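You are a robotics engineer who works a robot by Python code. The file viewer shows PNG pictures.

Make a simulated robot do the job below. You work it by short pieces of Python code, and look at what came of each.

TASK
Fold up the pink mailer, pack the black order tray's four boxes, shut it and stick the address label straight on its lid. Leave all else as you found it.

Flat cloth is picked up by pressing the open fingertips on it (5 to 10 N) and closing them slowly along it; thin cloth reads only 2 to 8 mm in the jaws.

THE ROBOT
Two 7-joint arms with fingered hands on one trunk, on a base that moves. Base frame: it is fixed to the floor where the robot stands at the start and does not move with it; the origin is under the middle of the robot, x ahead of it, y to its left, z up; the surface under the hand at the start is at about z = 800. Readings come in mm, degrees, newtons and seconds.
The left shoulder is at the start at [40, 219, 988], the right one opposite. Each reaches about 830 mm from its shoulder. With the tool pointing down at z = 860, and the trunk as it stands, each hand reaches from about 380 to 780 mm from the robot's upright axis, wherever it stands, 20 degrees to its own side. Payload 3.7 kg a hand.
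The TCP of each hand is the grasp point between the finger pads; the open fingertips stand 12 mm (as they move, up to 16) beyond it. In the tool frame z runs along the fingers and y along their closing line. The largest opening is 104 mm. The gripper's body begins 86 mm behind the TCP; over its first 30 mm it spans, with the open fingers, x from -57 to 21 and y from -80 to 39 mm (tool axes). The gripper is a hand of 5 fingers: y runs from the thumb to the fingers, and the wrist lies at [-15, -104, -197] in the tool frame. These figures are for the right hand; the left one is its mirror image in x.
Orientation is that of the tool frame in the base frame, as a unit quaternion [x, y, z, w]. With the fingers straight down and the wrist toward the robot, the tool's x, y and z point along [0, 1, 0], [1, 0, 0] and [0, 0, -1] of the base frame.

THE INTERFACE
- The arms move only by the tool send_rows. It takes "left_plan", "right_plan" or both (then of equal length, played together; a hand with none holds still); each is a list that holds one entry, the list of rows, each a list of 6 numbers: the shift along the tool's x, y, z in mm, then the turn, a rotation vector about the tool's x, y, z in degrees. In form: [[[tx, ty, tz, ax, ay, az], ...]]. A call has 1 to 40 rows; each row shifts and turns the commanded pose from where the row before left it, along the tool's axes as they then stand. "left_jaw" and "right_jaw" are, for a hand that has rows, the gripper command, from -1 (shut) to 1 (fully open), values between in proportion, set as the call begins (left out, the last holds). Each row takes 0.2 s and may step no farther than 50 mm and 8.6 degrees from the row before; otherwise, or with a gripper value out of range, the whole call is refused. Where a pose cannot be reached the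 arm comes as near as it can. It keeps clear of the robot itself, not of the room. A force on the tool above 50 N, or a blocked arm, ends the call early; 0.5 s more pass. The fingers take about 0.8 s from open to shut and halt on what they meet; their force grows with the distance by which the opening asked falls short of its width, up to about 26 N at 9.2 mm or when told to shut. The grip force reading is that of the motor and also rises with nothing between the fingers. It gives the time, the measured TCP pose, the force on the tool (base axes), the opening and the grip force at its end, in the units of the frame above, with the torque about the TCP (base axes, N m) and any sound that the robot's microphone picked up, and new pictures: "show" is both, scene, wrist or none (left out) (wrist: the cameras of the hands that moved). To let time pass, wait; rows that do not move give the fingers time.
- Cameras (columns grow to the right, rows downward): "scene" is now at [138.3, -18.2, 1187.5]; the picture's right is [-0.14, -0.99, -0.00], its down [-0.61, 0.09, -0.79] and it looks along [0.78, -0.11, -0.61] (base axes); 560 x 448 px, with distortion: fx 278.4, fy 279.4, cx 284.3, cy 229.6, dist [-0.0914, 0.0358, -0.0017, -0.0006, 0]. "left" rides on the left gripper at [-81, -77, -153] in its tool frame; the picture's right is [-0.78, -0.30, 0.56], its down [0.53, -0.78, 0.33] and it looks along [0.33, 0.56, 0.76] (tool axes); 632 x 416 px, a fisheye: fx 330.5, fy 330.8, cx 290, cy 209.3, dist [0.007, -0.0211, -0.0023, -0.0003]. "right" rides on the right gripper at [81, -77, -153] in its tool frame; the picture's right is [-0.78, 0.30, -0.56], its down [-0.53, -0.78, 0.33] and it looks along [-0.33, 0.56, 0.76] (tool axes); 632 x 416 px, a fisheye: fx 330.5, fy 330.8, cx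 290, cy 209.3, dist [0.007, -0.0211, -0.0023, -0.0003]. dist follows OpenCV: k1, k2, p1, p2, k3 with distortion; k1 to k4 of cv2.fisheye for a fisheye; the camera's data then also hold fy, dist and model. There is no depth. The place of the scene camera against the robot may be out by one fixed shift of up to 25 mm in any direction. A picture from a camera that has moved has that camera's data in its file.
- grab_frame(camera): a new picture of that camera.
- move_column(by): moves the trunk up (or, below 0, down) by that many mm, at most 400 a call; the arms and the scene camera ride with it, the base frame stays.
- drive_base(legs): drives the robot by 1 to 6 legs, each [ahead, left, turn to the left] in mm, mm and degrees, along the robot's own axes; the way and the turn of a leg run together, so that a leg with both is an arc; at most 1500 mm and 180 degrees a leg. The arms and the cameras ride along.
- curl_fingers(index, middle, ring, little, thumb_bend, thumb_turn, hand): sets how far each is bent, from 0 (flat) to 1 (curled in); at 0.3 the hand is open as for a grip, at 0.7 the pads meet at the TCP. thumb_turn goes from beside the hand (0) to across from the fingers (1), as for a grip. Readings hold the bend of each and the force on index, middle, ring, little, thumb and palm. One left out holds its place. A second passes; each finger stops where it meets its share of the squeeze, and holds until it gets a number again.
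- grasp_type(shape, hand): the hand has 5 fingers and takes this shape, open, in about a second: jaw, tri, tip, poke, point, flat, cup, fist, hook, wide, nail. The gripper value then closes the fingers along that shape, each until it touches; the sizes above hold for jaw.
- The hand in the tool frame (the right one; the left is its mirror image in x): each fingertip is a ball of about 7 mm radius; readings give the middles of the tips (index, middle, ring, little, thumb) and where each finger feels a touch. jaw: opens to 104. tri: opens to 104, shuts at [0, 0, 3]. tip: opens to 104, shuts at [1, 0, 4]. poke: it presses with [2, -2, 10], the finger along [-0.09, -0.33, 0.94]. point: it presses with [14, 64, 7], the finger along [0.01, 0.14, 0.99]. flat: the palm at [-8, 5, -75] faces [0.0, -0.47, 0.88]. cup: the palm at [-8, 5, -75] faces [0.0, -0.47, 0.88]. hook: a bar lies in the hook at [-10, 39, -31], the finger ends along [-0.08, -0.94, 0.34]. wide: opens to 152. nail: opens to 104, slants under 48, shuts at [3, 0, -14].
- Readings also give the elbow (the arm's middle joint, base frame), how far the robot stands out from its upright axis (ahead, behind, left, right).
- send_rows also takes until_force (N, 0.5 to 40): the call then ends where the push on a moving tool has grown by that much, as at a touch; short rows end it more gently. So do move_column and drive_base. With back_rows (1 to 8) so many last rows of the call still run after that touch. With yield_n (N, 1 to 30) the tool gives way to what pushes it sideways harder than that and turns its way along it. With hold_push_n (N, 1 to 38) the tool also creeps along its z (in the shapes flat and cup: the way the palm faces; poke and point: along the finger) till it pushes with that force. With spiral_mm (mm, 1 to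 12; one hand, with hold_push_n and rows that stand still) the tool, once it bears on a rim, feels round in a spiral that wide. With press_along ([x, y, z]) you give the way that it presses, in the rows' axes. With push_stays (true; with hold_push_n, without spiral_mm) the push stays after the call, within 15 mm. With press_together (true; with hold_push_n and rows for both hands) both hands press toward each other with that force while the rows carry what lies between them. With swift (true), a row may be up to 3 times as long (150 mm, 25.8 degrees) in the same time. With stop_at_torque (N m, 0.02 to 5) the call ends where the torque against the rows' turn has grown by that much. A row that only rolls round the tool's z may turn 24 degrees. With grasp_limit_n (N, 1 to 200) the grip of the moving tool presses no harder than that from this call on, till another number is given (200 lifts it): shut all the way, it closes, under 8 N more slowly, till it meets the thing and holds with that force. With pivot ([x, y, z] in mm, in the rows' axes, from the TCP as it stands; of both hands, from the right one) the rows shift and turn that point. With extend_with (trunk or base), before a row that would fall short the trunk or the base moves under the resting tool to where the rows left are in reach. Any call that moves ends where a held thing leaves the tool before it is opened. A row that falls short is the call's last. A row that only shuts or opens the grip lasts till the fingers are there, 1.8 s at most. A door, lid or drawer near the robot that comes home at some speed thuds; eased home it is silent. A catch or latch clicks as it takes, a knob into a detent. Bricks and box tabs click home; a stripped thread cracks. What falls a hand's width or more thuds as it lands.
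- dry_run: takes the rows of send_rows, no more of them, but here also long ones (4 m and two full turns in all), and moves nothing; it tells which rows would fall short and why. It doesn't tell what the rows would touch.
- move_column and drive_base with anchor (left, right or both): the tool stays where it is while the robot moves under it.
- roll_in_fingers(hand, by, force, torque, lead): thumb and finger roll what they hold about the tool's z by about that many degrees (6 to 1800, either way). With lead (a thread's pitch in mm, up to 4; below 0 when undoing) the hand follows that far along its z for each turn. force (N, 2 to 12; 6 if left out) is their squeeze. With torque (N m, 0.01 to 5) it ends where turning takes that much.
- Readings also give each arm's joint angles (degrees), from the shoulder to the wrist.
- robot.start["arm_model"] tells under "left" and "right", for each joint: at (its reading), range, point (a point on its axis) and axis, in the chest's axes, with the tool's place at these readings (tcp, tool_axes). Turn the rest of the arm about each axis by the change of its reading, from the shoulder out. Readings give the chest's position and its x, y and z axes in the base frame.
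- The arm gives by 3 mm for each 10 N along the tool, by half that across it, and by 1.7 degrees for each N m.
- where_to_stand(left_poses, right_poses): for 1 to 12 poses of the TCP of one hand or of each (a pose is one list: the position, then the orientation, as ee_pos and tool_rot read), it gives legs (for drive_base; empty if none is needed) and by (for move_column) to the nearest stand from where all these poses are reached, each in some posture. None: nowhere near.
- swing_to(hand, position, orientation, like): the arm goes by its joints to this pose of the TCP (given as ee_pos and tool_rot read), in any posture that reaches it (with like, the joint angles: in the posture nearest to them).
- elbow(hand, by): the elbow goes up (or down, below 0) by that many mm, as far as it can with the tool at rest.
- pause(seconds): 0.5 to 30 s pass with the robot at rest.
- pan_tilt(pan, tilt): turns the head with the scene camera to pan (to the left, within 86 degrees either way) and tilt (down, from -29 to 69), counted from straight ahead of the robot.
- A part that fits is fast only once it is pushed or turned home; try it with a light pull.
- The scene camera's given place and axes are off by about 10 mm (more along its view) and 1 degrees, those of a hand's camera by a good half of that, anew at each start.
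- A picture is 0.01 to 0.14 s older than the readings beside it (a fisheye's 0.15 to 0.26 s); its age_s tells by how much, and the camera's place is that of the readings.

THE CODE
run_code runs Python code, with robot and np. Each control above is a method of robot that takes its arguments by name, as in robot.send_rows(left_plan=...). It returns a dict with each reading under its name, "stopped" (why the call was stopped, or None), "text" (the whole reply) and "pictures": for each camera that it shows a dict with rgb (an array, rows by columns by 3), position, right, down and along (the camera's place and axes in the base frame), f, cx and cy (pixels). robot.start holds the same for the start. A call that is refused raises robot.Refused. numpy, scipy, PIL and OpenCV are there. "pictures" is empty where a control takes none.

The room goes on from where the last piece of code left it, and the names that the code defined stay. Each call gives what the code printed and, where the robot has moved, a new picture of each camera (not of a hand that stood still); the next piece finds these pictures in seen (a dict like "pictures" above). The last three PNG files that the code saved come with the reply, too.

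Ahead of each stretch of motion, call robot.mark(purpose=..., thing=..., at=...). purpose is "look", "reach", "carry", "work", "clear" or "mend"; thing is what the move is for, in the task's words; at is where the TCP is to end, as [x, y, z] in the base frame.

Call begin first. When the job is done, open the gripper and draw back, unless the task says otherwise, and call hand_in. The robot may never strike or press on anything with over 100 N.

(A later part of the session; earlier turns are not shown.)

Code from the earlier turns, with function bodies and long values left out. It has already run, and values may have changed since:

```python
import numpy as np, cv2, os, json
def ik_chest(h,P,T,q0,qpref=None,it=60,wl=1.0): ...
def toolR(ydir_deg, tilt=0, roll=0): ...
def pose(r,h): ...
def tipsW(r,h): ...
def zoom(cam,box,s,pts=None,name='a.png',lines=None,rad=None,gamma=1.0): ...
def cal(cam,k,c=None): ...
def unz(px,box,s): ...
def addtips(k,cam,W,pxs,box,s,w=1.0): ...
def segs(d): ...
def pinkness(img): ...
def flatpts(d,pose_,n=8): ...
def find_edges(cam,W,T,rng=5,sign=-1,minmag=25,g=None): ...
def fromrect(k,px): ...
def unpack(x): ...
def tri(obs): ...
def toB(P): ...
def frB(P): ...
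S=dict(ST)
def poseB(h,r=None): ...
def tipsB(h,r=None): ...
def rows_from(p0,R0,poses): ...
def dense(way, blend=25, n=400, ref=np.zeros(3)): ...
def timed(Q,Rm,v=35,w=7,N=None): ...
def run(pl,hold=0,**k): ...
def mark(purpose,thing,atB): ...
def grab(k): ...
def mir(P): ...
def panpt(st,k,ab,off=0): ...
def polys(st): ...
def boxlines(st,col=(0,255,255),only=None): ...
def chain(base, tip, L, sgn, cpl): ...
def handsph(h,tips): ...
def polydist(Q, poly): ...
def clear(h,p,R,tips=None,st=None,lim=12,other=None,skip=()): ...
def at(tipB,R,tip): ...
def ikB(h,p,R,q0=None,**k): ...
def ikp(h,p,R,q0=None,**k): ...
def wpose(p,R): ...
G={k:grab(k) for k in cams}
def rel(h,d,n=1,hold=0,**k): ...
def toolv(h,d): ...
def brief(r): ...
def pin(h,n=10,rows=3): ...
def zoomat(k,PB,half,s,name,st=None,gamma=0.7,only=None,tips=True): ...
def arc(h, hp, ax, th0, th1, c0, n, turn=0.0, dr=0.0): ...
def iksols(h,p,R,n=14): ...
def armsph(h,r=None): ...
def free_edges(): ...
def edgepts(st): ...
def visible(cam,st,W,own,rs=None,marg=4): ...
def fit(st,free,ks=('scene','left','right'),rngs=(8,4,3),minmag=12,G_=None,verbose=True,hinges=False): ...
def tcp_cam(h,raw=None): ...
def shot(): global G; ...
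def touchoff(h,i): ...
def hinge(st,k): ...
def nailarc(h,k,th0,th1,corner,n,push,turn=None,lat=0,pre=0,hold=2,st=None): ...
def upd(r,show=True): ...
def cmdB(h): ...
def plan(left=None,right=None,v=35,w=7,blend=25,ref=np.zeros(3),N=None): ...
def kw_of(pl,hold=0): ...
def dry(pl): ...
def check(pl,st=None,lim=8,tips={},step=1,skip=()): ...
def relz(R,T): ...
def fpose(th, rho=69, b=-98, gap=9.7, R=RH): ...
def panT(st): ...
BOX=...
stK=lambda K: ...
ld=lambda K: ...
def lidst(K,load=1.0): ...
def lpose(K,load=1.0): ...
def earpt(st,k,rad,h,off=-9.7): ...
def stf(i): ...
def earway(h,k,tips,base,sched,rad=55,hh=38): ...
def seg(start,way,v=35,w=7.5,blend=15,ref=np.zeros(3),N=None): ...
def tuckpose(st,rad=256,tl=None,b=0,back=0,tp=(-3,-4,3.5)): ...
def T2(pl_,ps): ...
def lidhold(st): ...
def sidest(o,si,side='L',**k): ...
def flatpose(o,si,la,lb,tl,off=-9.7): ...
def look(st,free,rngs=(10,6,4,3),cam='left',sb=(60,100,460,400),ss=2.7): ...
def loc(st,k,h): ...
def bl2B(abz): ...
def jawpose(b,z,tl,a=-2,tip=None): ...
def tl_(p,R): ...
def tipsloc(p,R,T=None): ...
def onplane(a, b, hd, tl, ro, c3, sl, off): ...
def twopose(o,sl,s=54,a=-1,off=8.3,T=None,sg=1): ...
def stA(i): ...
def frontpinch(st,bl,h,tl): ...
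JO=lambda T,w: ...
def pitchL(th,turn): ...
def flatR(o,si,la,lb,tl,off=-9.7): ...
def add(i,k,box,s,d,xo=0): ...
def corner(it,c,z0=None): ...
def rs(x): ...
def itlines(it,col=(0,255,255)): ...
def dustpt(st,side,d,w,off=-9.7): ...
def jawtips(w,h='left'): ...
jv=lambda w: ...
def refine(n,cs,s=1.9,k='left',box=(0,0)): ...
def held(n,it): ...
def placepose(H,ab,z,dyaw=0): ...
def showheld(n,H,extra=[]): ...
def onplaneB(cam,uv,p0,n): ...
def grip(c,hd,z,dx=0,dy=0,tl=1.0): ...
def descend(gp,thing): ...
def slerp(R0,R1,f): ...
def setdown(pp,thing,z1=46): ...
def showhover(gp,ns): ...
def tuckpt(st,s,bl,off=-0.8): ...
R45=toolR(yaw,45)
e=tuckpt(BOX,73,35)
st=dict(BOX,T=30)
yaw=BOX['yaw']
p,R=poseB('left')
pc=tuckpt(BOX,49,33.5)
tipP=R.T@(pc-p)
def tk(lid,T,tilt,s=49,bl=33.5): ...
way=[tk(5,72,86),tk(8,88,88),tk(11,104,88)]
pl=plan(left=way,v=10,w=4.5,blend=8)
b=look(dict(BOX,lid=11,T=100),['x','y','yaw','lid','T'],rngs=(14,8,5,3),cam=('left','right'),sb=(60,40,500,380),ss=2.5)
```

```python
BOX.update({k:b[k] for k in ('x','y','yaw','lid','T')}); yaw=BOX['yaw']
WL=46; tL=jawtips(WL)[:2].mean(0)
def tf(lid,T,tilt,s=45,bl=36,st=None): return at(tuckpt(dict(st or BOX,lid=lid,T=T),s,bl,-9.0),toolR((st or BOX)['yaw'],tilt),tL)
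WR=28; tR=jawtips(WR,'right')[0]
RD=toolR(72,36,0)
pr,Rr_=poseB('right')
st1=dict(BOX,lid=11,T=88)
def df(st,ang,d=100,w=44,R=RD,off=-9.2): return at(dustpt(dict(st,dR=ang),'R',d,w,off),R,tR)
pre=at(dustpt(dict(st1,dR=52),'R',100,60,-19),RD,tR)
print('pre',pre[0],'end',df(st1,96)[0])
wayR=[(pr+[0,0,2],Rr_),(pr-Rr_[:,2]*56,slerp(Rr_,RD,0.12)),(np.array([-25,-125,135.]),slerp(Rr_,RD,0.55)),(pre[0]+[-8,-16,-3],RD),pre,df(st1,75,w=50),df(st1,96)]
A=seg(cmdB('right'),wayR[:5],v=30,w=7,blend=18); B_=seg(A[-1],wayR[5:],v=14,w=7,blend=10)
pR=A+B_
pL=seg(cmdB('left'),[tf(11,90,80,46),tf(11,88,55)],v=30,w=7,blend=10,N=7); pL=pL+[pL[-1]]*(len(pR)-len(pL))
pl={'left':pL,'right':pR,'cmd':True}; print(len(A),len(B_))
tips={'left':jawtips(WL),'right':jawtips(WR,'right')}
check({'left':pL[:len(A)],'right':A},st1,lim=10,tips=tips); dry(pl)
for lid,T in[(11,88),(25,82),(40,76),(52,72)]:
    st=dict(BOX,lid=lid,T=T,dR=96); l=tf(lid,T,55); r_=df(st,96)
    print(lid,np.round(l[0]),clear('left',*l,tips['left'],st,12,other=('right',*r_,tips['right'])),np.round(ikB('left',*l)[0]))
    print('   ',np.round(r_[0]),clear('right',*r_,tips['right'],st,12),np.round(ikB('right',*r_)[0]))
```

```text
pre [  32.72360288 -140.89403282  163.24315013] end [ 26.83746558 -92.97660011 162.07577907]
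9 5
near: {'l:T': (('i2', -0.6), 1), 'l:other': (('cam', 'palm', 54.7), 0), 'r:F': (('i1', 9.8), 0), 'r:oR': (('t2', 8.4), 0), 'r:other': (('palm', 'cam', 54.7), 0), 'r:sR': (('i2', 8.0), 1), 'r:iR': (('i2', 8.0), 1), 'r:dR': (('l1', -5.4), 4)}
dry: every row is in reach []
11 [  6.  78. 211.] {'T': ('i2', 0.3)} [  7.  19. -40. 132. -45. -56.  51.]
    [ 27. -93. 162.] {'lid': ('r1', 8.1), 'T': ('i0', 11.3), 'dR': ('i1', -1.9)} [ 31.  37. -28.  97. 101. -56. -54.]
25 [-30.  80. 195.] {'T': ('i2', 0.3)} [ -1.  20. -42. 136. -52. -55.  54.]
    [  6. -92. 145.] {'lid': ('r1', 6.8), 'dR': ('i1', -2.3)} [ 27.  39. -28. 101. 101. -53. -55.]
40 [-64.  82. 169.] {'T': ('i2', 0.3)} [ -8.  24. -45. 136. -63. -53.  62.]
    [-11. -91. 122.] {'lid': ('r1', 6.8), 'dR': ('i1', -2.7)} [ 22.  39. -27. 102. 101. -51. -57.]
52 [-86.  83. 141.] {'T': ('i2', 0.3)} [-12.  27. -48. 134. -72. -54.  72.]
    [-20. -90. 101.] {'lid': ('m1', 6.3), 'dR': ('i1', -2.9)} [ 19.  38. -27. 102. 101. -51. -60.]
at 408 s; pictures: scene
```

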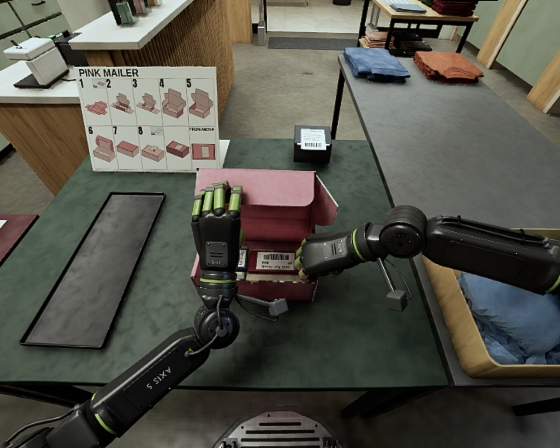

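```python
RD=toolR(72,43,0)
def df(st,ang,d=100,w=44,R=None,off=-9.2): return at(dustpt(dict(st,dR=ang),'R',d,w,off),RD if R is None else R,tR)
pre=at(dustpt(dict(st1,dR=52),'R',100,60,-17),RD,tR)
wayR=[(pr+[0,0,2],Rr_),(pr-Rr_[:,2]*58,slerp(Rr_,RD,0.10)),(np.array([-42,-140,135.]),slerp(Rr_,RD,0.55)),(pre[0]+[-14,-18,-3],RD),pre,df(st1,75,w=51),df(st1,96)]
A=seg(cmdB('right'),wayR[:5],v=28,w=7,blend=18); B_=seg(A[-1],wayR[5:],v=14,w=7,blend=10)
pR=A+B_
pL=seg(cmdB('left'),[tf(11,90,80,46),tf(11,88,55)],v=30,w=7,blend=10,N=7); pL=pL+[pL[-1]]*(len(pR)-len(pL))
pl={'left':pL,'right':pR,'cmd':True}; print(len(A),len(B_))
Af=seg(cmdB('right'),wayR[:5],v=8,w=2,blend=18)
check({'right':Af},st1,lim=10,tips=tips); dry(pl)
print(clear('right',*df(st1,96),tips['right'],dict(st1,dR=96),12))
print([np.round(x[0]) for x in pR])
```

```text
10 5
near: {'r:F': (('i0', 8.3), 0), 'r:oR': (('t2', 7.8), 0), 'r:other': (('i0', 'cam', 47.1), 6), 'r:iR': (('i2', 8.3), 4), 'r:sR': (('i2', 8.3), 5), 'r:dR': (('i2', 8.0), 30)}
dry: every row is in reach []
{'lid': ('r1', 10.2), 'dR': ('i1', -0.0)}
[array([-42., -72.,  57.]), array([-50., -74.,  82.]), array([-55., -84., 105.]), array([ -51., -104.,  117.]), array([ -46., -125.,  127.]), array([ -36., -140.,  137.]), array([ -17., -147.,  144.]), array([   2., -152.,  152.]), array([  24., -147.,  159.]), array([  32., -138.,  161.]), array([  30., -133.,  161.]), array([  27., -121.,  160.]), array([  25., -109.,  160.]), array([ 26., -97., 160.]), array([ 27., -92., 160.])]
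at 408 s; pictures: scene
```

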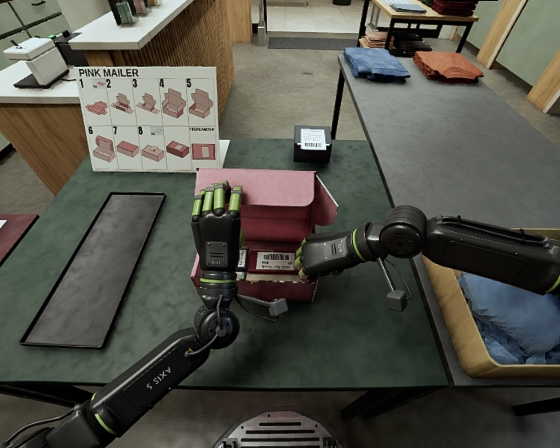

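```python
pR=[(pr+[0,0,-1],Rr_)]+A
pL=seg(cmdB('left'),[tf(11,90,80,46),tf(11,88,55)],v=30,w=7,blend=10,N=7); pL=pL+[pL[-1]]*(len(pR)-len(pL))
mark('reach','right dust flap of the pink mailer',pre[0])
r=run({'left':pL,'right':pR,'cmd':True},left_jaw=jv(WL),right_jaw=jv(WR))
b=look(st1,['x','y','yaw','lid','T','dR','dL'],rngs=(12,8,5,3),cam=('left','right'),sb=(60,40,500,380),ss=2.5)
print(loc(b,'T','left'), S['left_wrist_torque']); print(loc(b,'dR','right'))
```

```text
t 411.2 stopped: None
  > left_touch: [[-6.3, 25.0, 8.2], [11.7, 28.3, 10.4], -, -, -]
  left B [  7.1  78.7 208.5] idx [ 26.9  70.7 230.1] thb [ -8.1  80.8 181.6] F [0.2 0.1 2.8] w 46.0 ff [0.8, 2.1, 0.1, 0.0, 0.0, 0.1] q [  5  17 -38 132 -44 -54  48]
  right B [  29.3 -138.2  156. ] idx [  29.1 -119.8  167.6] thb [  23.7 -151.2  138.9] F [-0.4  0.9  0.4] w 28.9 ff [0.0, 0.1, 0.1, 0.0, 0.1, 0.0] q [ 42  55 -53  92 143 -42 -83]
fit {'x': '6.7±0.6', 'y': '45.1±0.4', 'yaw': '-3.3±0.2', 'lid': '8.3±0.3', 'T': '93.4±0.5', 'dR': '48.8±0.7', 'dL': '94.4±1.9'} {'scene': 46, 'left': 39, 'right': 87} med 0.66
[[362.1  26.7  -7.8]
 [361.7  44.8  -8.3]
 [363.5  61.  -12. ]
 [371.7  75.5 -20.4]
 [404.5  34.8  34.9]] [-0.02, -0.08, 0.02]
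[[ 252.  -178.4  -11. ]
 [ 250.1 -167.7  -25.3]
 [ 252.3 -160.2  -39.9]
 [ 261.2 -157.4  -55.6]
 [ 223.7 -203.8  -30.8]]
at 411 s; pictures: scene, right, left, b.png, c.png, a.png
```

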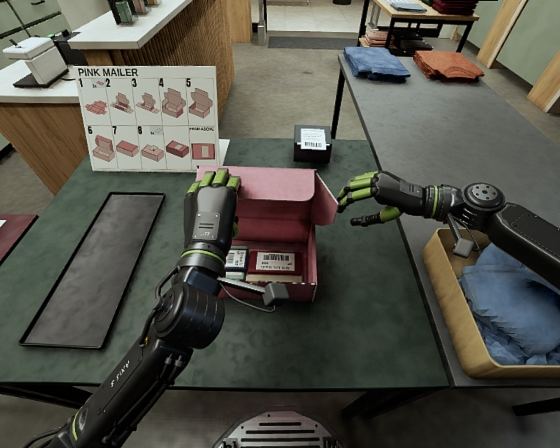

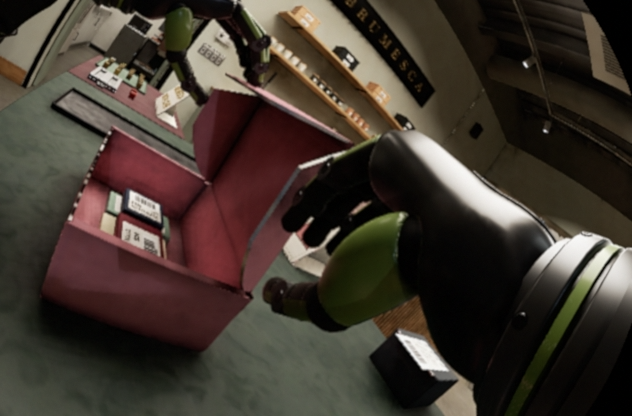

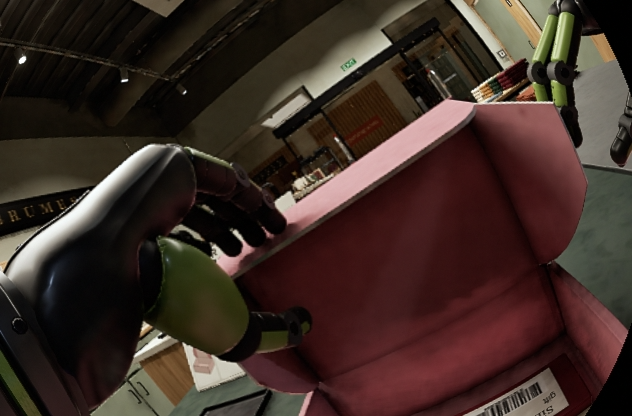

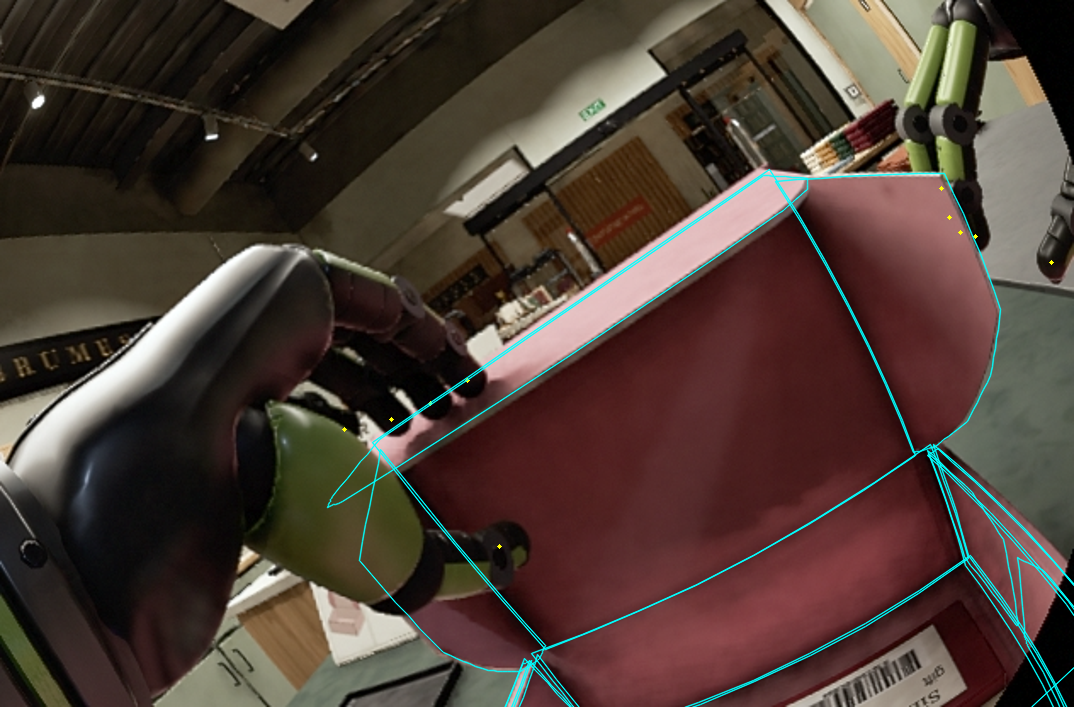

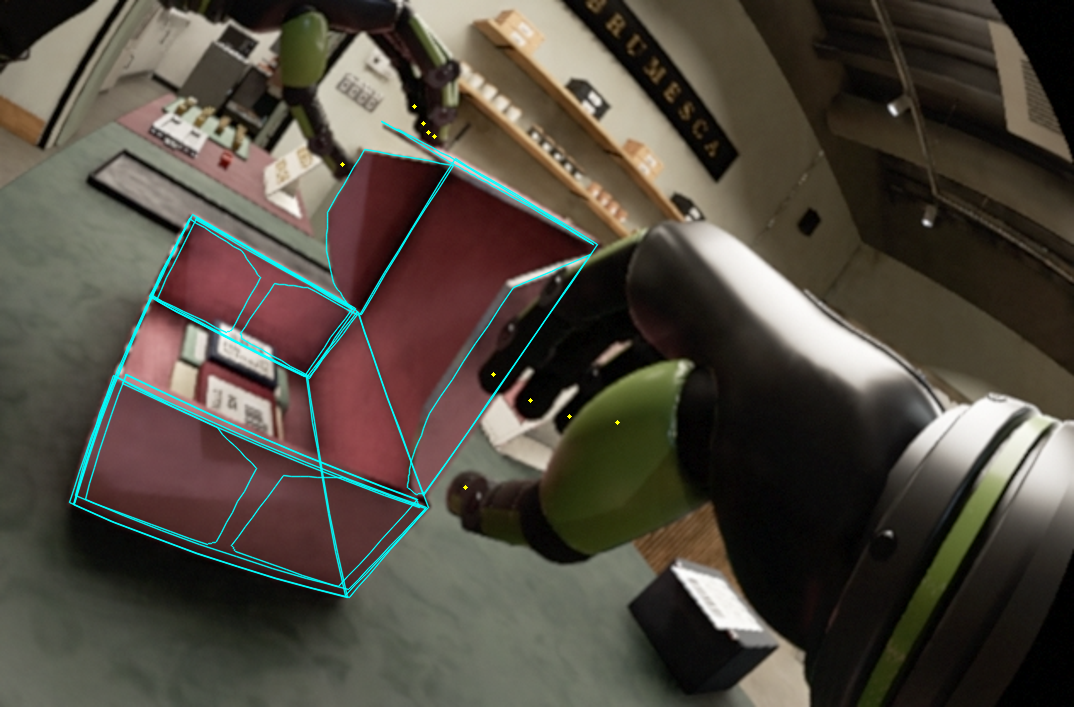

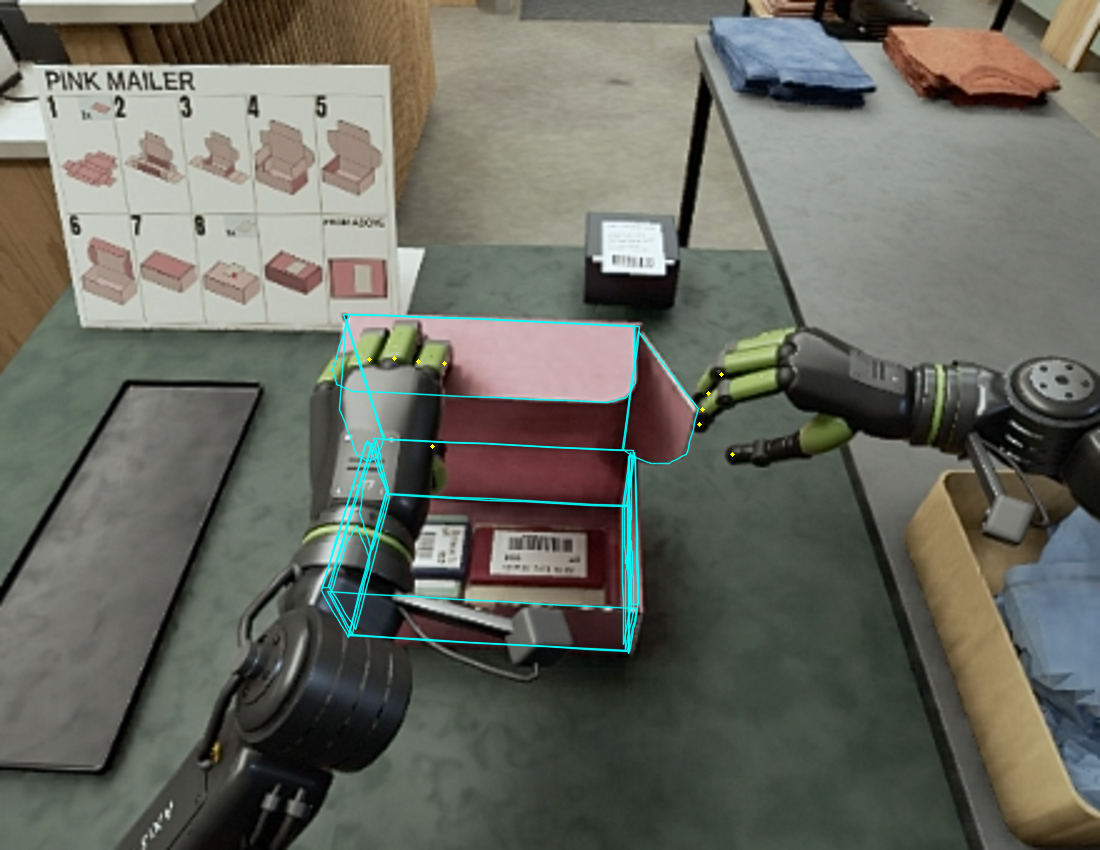

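```python
BOX.update({k:b[k] for k in ('x','y','yaw','lid','T','dR')}); BOX['dL']=92; yaw=BOX['yaw']
tL=np.array(S['left_fingertips'])[:2].mean(0); tR=np.array(S['right_fingertips'])[0]; print(tL,tR)
st1=dict(BOX,lid=9.5,T=97)
wayR=[df(st1,52,w=59),df(st1,66,w=57),df(st1,82,w=56),df(st1,97,w=55)]
pR=seg(cmdB('right'),wayR,v=13,w=7,blend=10)
pL=seg(cmdB('left'),[tf(9.5,97,55,s=50,bl=35.8,st=BOX)],N=2); pL=pL+[pL[-1]]*(len(pR)-len(pL))
print([np.round(x[0]) for x in pR],np.round(pL[-1][0],1))
mark('work','right dust flap of the pink mailer',wayR[-1][0])
r=run({'left':pL,'right':pR,'cmd':True},hold=1)
b=look(dict(st1,dR=94),['x','y','yaw','lid','T','dR','dL'],rngs=(12,8,5,3),cam=('left','right'),sb=(60,40,500,380),ss=2.5)
print(loc(b,'T','left')[:2]); print(loc(b,'dR','right'))
```

```text
[ 2.05 29.65  3.85] [ 6.  20.6  3.3]
[array([  29., -134.,  158.]), array([  26., -124.,  161.]), array([  22., -114.,  160.]), array([  19., -103.,  160.]), array([ 18., -92., 160.]), array([ 18., -87., 159.])] [  4.6  79.1 204.8]
t 413.0 stopped: None
  > left_touch: [[-6.1, 25.5, 8.4], [12.1, 29.0, 12.4], -, -, -]
  > right_touch: [-, [-10.1, 39.2, -0.9], -, -, -]
  left B [  5.3  78.6 205.6] idx [ 25.1  70.4 227.9] thb [ -9.6  80.9 178.6] F [-0.5 -0.1  4.6] w 46.3 ff [0.3, 3.3, 0.1, 0.1, 0.0, 0.1] q [  4  17 -38 132 -45 -53  49]
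  right B [ 18.  -89.1 160.2] idx [ 17.4 -69.5 170.8] thb [  12.5 -102.   143. ] F [ 0.1 -2.9  0.8] w 26.1 ff [0.0, 2.3, 0.0, 0.1, 0.0, 0.0] q [ 44  52 -57  99 137 -34 -77]
fit {'x': '7.5±0.4', 'y': '45.1±0.3', 'yaw': '-3.4±0.2', 'lid': '9.7±0.3', 'T': '94.4±0.5', 'dR': '94.9±0.5', 'dL': '90.7±1.4'} {'scene': 51, 'left': 35, 'right': 71} med 0.59
[[361.1  26.3  -7.8]
 [361.   44.3  -7.9]]
[[ 257.9 -167.2   -7.5]
 [ 255.7 -150.3  -12.4]
 [ 258.7 -133.3  -15.6]
 [ 267.3 -119.9  -24.5]
 [ 230.6 -170.5  -40.8]]
at 413 s; pictures: scene, right, b.png, c.png, a.png
```

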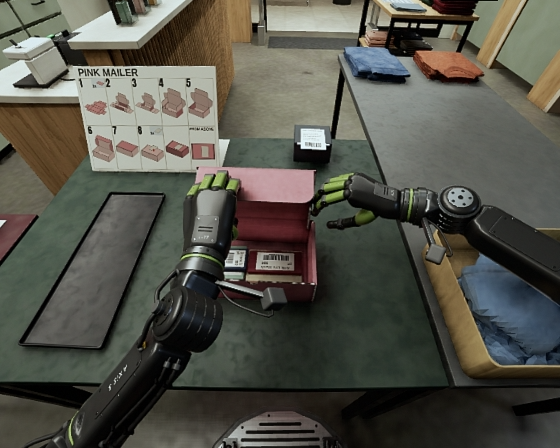

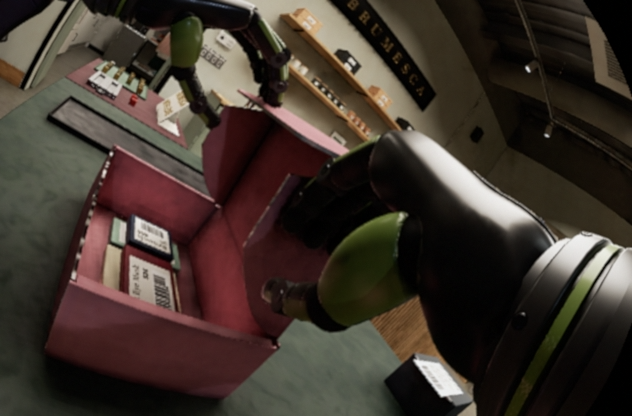

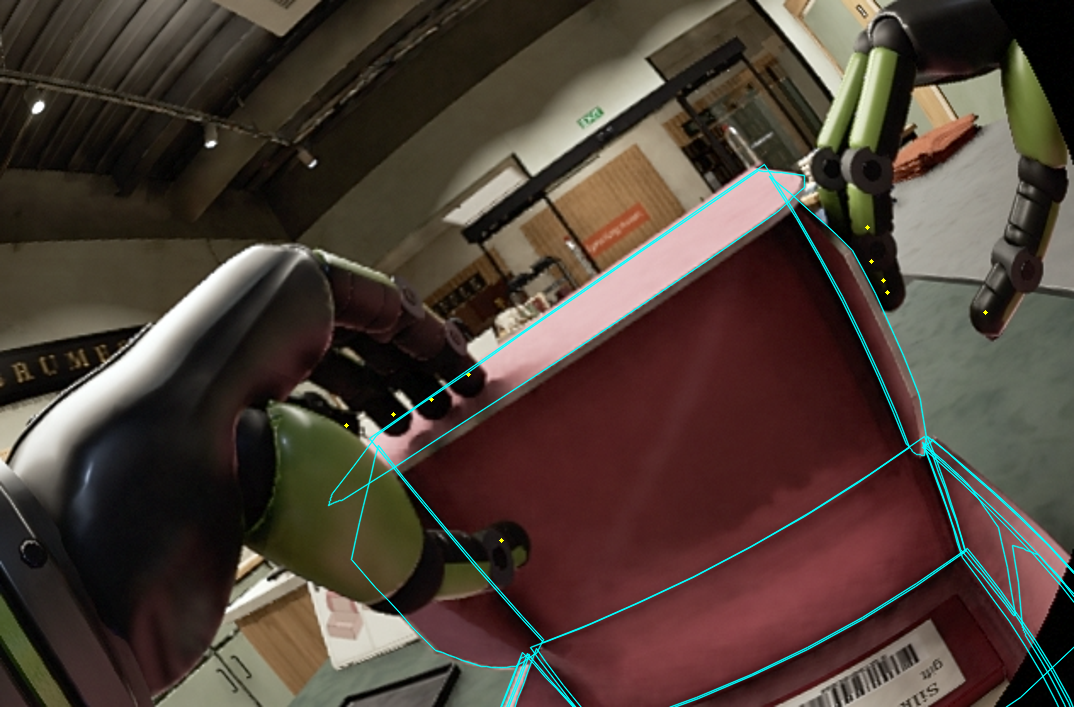

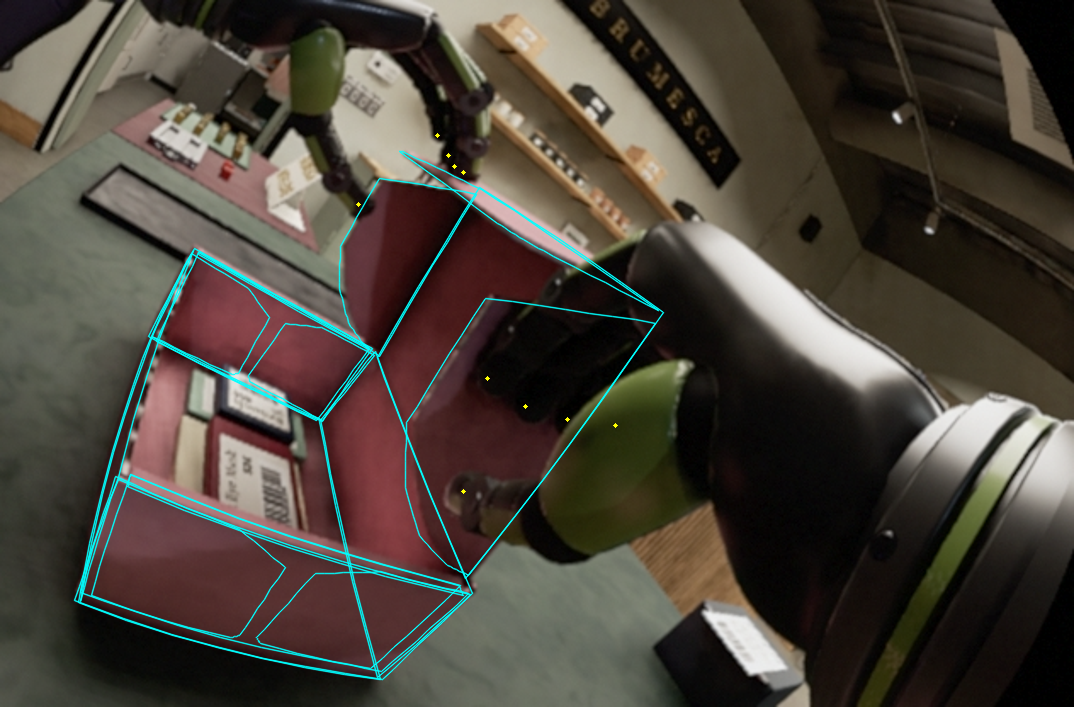

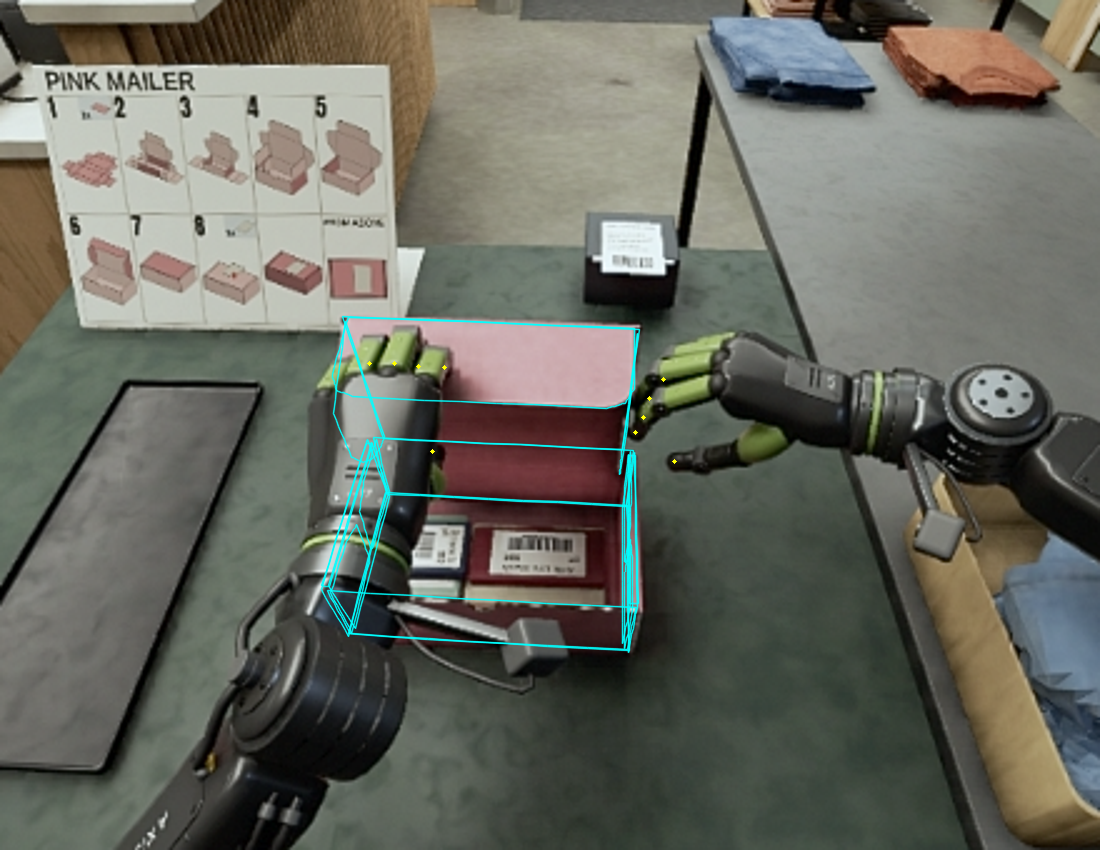

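```python
BOX.update({k:b[k] for k in ('x','y','yaw','lid','T','dR')}); BOX['dL']=91; yaw=BOX['yaw']
def follow(h,k,st0,st1_,R=None,tip=None,dloc=(0,0,0)):
    # keep the commanded tip at the same spot of panel k
    p,Rc=cmdB(h); R0,t0=panT(st0)[k]; R1,t1=panT(st1_)[k]
    q=R1@(R0.T@(p+Rc@tip-t0)+np.array(dloc,float))+t1
    return at(q,Rc if R is None else R,tip)
sts=[dict(BOX,lid=l,T=t) for l,t in[(16,93),(23,91),(31,88)]]
wl=[follow('left','T',BOX,s,tip=tL) for s in sts]; wr=[follow('right','dR',BOX,s,tip=tR) for s in sts]
pl=plan(left=wl,right=wr,v=12,blend=8); print(len(pl['left']),np.round(wl[-1][0]),np.round(wr[-1][0]))
mark('work','lid of the pink mailer',wl[-1][0])
r=run(pl,hold=1)
b=look(sts[-1],['x','y','yaw','lid','T','dR','dL','K'],rngs=(12,8,5,3),cam=('left','right'),sb=(60,40,500,380),ss=2.5)
print(loc(b,'T','left')[:2]); print(loc(b,'dR','right'))
```

```text
7 [-46.  82. 175.] [-11. -87. 129.]
t 414.9 stopped: None
  > left_touch: [-, [11.5, 27.8, 12.6], -, -, -]
  > right_touch: [-, [-9.6, 40.0, -0.9], -, -, -]
  left B [-48.1  82.4 173.9] idx [-28.2  74.2 196.1] thb [-63.1  84.8 146.9] F [-1.   0.7  2.9] w 45.4 ff [0.0, 2.6, 0.1, 0.0, 0.0, 0.0] q [ -9  19 -39 136 -58 -48  56]
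  right B [-11.4 -85.2 128.6] idx [-12.2 -66.2 139.4] thb [-16.9 -98.1 111.4] F [-0.3 -1.8  0.7] w 26.7 ff [0.0, 2.0, 0.0, 0.0, 0.0, 0.1] q [ 37  53 -56 102 138 -31 -83]
fit {'x': '5.8±0.5', 'y': '46.9±0.4', 'yaw': '-3.1±0.2', 'lid': '23.1±1.4', 'T': '97.3±1.0', 'dR': '95.5±0.8', 'dL': '87.5±1.6', 'K': '88.8±1.0'} {'scene': 49, 'left': 39, 'right': 59} med 0.58
[[374.6  25.4  -8.5]
 [375.4  43.   -7.3]]
[[ 249.6 -174.3   -8.9]
 [ 244.4 -158.8  -11.2]
 [ 241.3 -141.2  -16.3]
 [ 246.2 -125.8  -24.8]
 [ 224.7 -184.3  -42.2]]
at 415 s; pictures: scene, right, left, b.png, c.png, a.png
```

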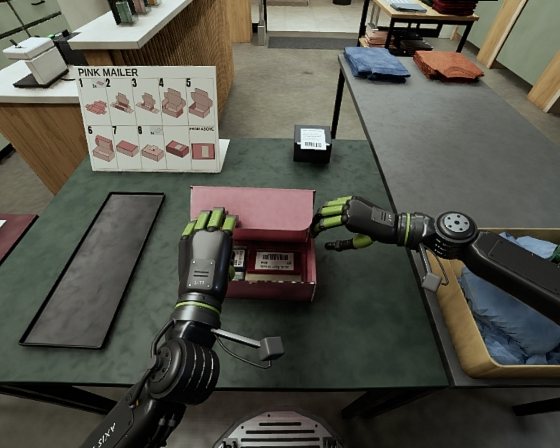

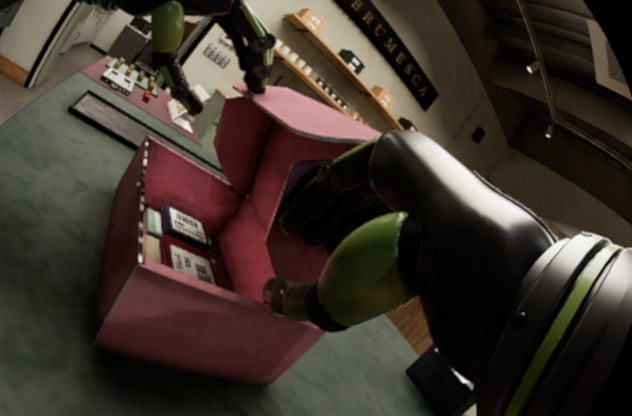

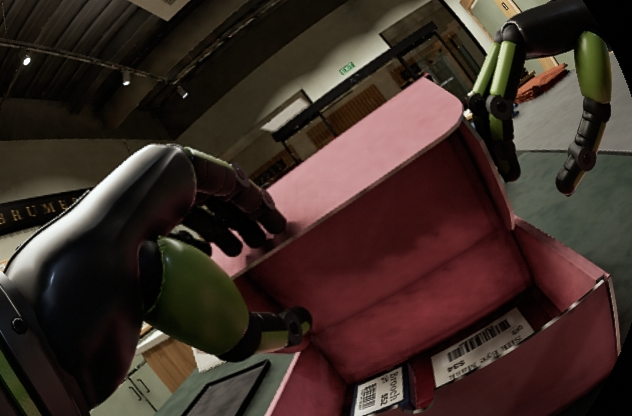

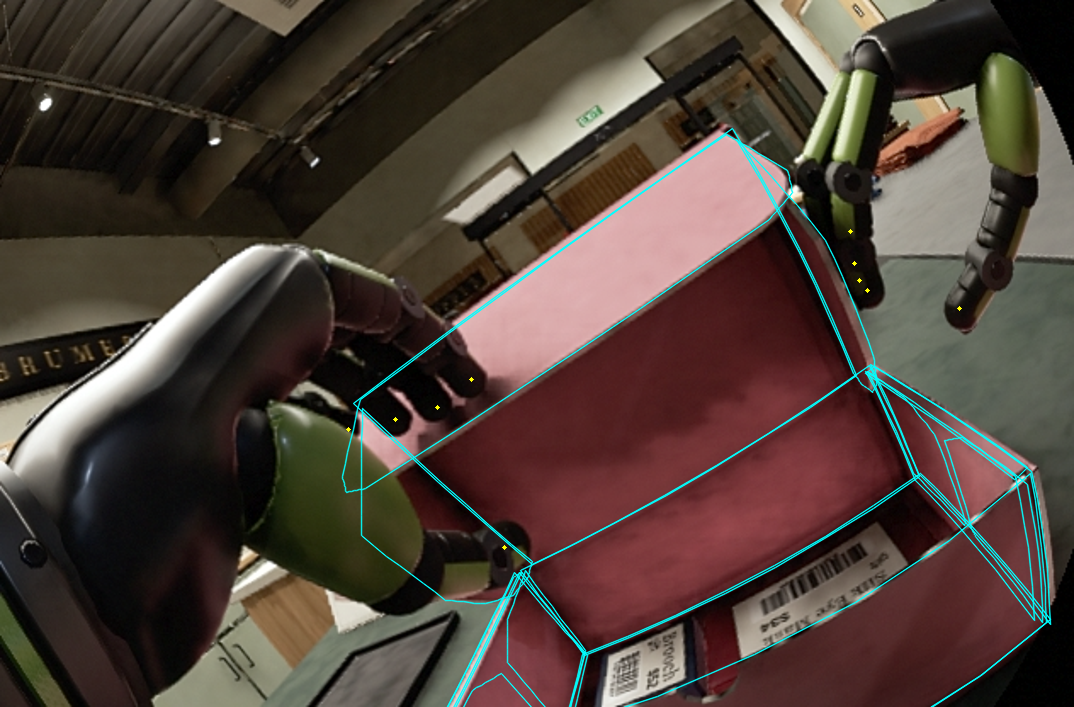

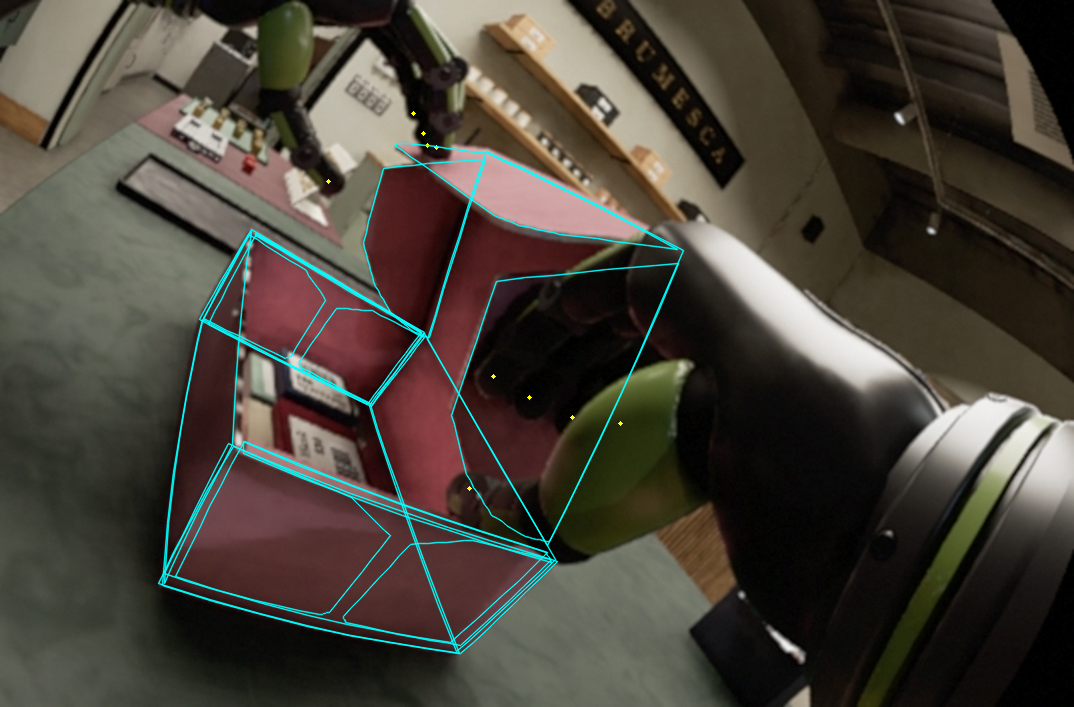

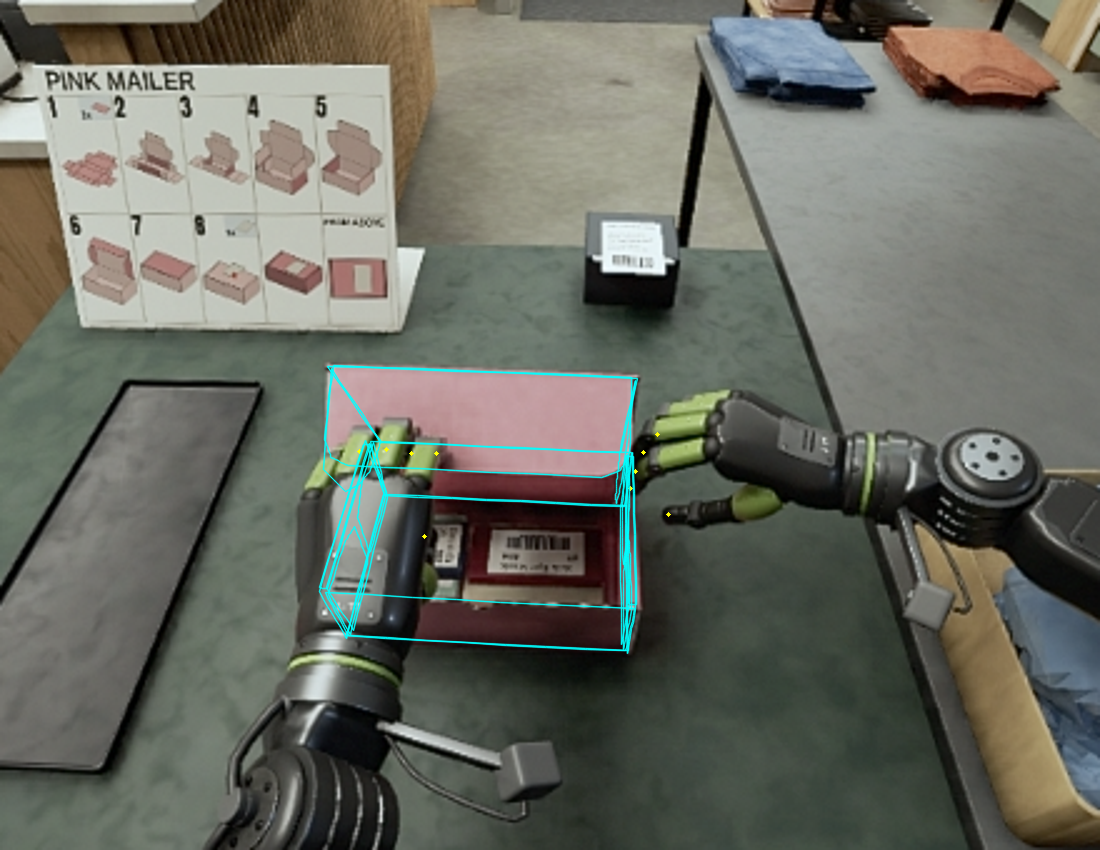

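```python
zoom(G['left'],(220,280,360,400),7,None,'a.png',None,gamma=0.6)
zoom(G['right'],(180,100,300,240),6,None,'b.png',None,gamma=0.6)
zoom(G['left'],(460,150,600,290),6,None,'c.png',None,gamma=0.6)
for s in 'LR':
    print(s,[np.round((dustpt(b,s,d,w,-0.8)-panT(b)['base'][1])@panT(b)['base'][0],1) for d,w in[(2,0),(5,14),(18,36),(40,55),(68,70)]])
```

```text
L [array([ 80.1, 111.8,  79.8]), array([ 66. , 112.4,  77.4]), array([ 40.7, 113.4,  81.2]), array([ 14.9, 114.2,  94.5]), array([ -9.5, 114.8, 114.9])]
R [array([  80.1, -111.8,   79.8]), array([  66. , -110.5,   77.4]), array([  40.8, -108.4,   81.3]), array([  15.1, -106.5,   94.6]), array([  -9.2, -105.1,  115. ])]
at 415 s; pictures: a.png, b.png, c.png
```

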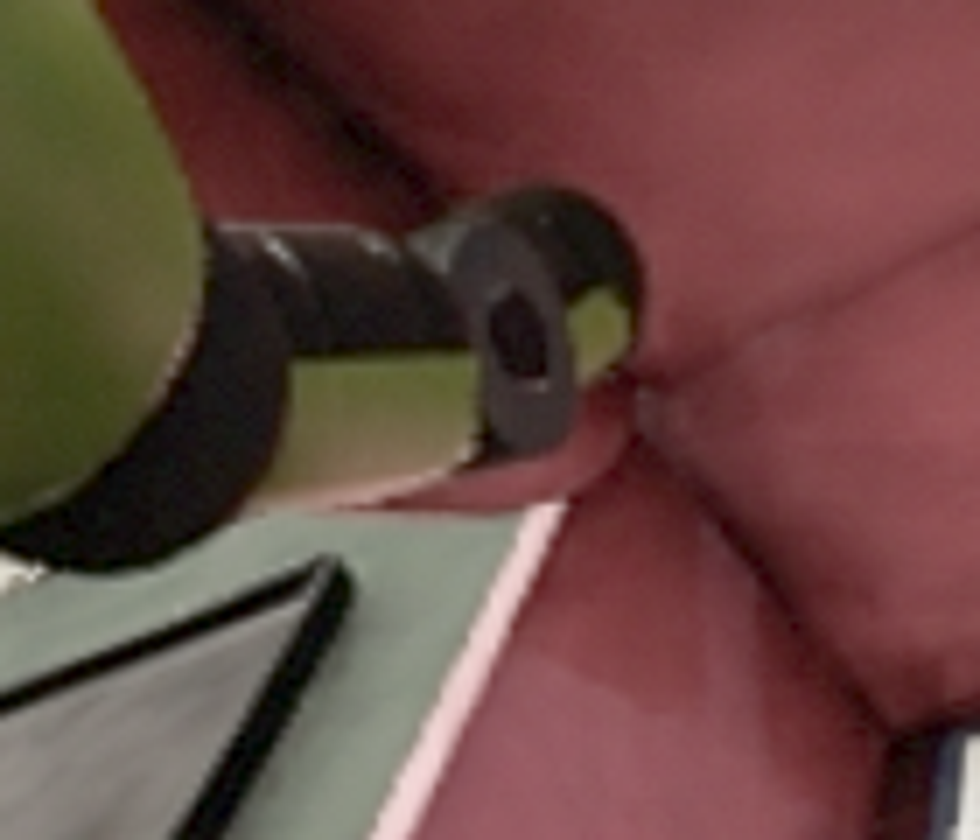

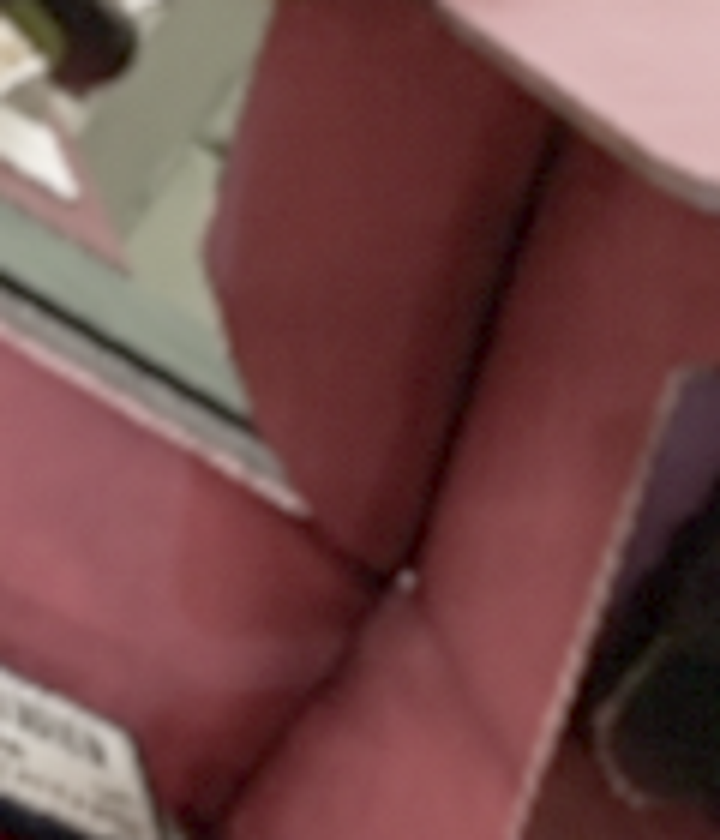

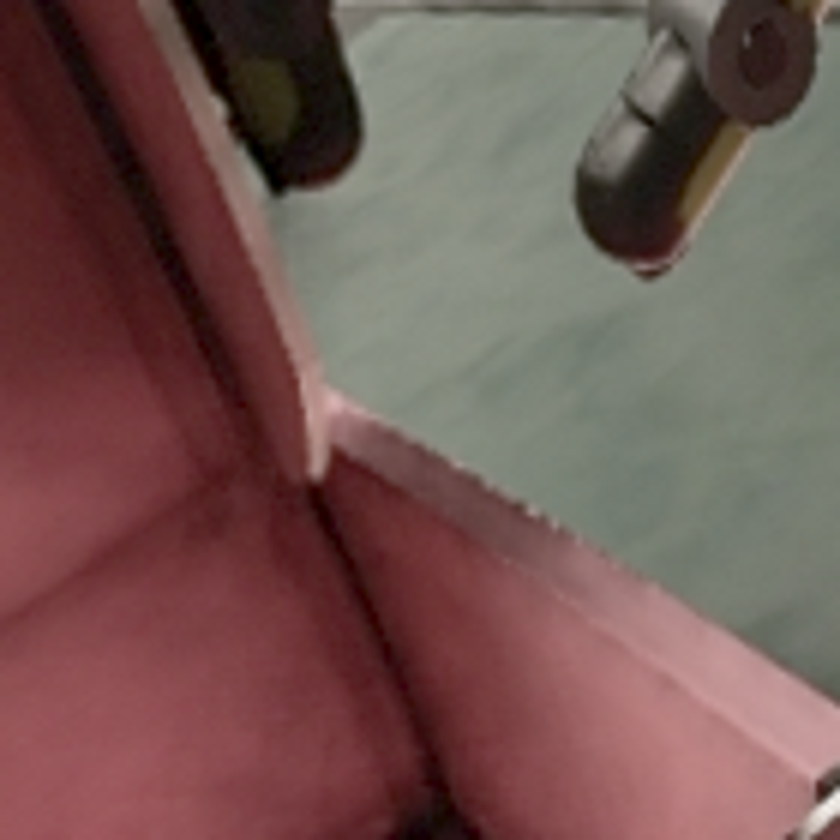

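```python
BOX.update({k:b[k] for k in ('x','y','yaw','lid','T','dR','K')}); BOX['dL']=90; yaw=BOX['yaw']
def tf(lid,T,tilt,s,bl=34.5,off=-8.2): return at(tuckpt(dict(BOX,lid=lid,T=T),s,bl,off),toolR(BOX['yaw'],tilt),tL)
pcur=cmdB('right')
wl1=[tf(15,88,55,58),tf(12,74,55,42),tf(12,68,55,22)]
wl2=[tf(20,72,54,22),tf(28,73,52,22),tf(37,72,50,22)]
r1=follow('right','dR',BOX,dict(BOX,lid=17),tip=tR,dloc=(0,3,0))
wr2=[follow('right','dR',BOX,dict(BOX,lid=l),tip=tR,dloc=(4*f,6,0)) for l,f in((22,.3),(29,.7),(37,1))]
A=seg(cmdB('left'),wl1,v=17,blend=12); A2=seg(A[-1],wl2,v=11,blend=8)
C=seg(pcur,[r1],N=len(A)); C2=seg(C[-1],wr2,N=len(A2),blend=8)
pl={'left':A+A2,'right':C+C2,'cmd':True}; print(len(A),len(A2))
print([np.round(x[0]) for x in pl['left']]); print([np.round(x[0]) for x in pl['right']])
for w,st in[(wl1[-1],dict(BOX,lid=12,T=68)),(wl2[-1],dict(BOX,lid=37,T=72))]: print(clear('left',*w,None,st,15,skip=('i2','m2','r2')))
dry(pl)
mark('mend','lid of the pink mailer',wl2[-1][0])
r=run(pl,hold=2)
b=look(dict(BOX,lid=36,T=72),['x','y','yaw','lid','T','dR','dL','K'],rngs=(12,8,5,3),cam=('left','right'),sb=(60,40,500,380),ss=2.5)
print(loc(b,'T','left')[:2]); print(loc(b,'dR','right'))
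```

```text
7 9
[array([-44.,  82., 178.]), array([-35.,  82., 190.]), array([-25.,  81., 200.]), array([-14.,  80., 209.]), array([ -1.,  80., 216.]), array([ 13.,  79., 218.]), array([ 19.,  79., 218.]), array([ 15.,  79., 217.]), array([  6.,  79., 213.]), array([ -2.,  80., 209.]), array([-11.,  80., 205.]), array([-19.,  81., 201.]), array([-27.,  81., 196.]), array([-35.,  82., 190.]), array([-43.,  82., 185.]), array([-47.,  82., 183.])]
[array([-11., -85., 129.]), array([ -9., -85., 131.]), array([ -7., -86., 133.]), array([ -6., -86., 135.]), array([ -4., -86., 136.]), array([ -2., -86., 138.]), array([ -1., -86., 139.]), array([ -2., -86., 137.]), array([ -5., -86., 134.]), array([ -8., -86., 131.]), array([-10., -86., 127.]), array([-13., -86., 124.]), array([-16., -86., 120.]), array([-18., -85., 117.]), array([-20., -85., 113.]), array([-21., -85., 111.])]
{'T': ('l2', 7.8)}
{'T': ('t2', 10.8)}
dry: every row is in reach []
t 419.0 stopped: None
  > left_mean force: [-0.58, 0.36, 4.36]
  > left_touch: [-, [12.4, 29.0, 11.9], -, -, -]
  > right_mean force: [-0.56, -1.42, -0.55]
  > right_touch: [-, [-10.2, 41.3, -1.3], -, -, -]
  left B [-46.   82.8 186. ] idx [-24.6  74.9 206.9] thb [-62.8  84.8 160.1] F [0.6 1.5 3.9] w 46.0 ff [0.0, 3.9, 0.0, 0.0, 0.1, 0.0] q [ -5  18 -40 139 -49 -55  48]
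  right B [-20.6 -86.2 112.5] idx [-21.4 -67.2 123.3] thb [-26.  -99.2  95.3] F [-0.5 -1.6 -0.9] w 26.4 ff [0.0, 1.8, 0.1, 0.1, 0.0, 0.0] q [ 33  53 -55 102 138 -31 -86]
fit {'x': '8.5±0.4', 'y': '46.7±0.4', 'yaw': '-2.7±0.2', 'lid': '32.1±1.2', 'T': '80.6±1.1', 'dR': '92.2±0.7', 'dL': '88.6±2.2', 'K': '88.9±0.8'} {'scene': 37, 'left': 29, 'right': 69} med 0.64
[[345.9  26.6 -11.6]
 [345.3  44.2 -12. ]]
[[ 251.1 -178.5   -6.8]
 [ 242.2 -163.1  -10.8]
 [ 237.8 -147.6  -16.3]
 [ 240.5 -132.3  -25.8]
 [ 228.7 -194.3  -39.6]]
at 419 s; pictures: scene, right, left, b.png, c.png, a.png
```

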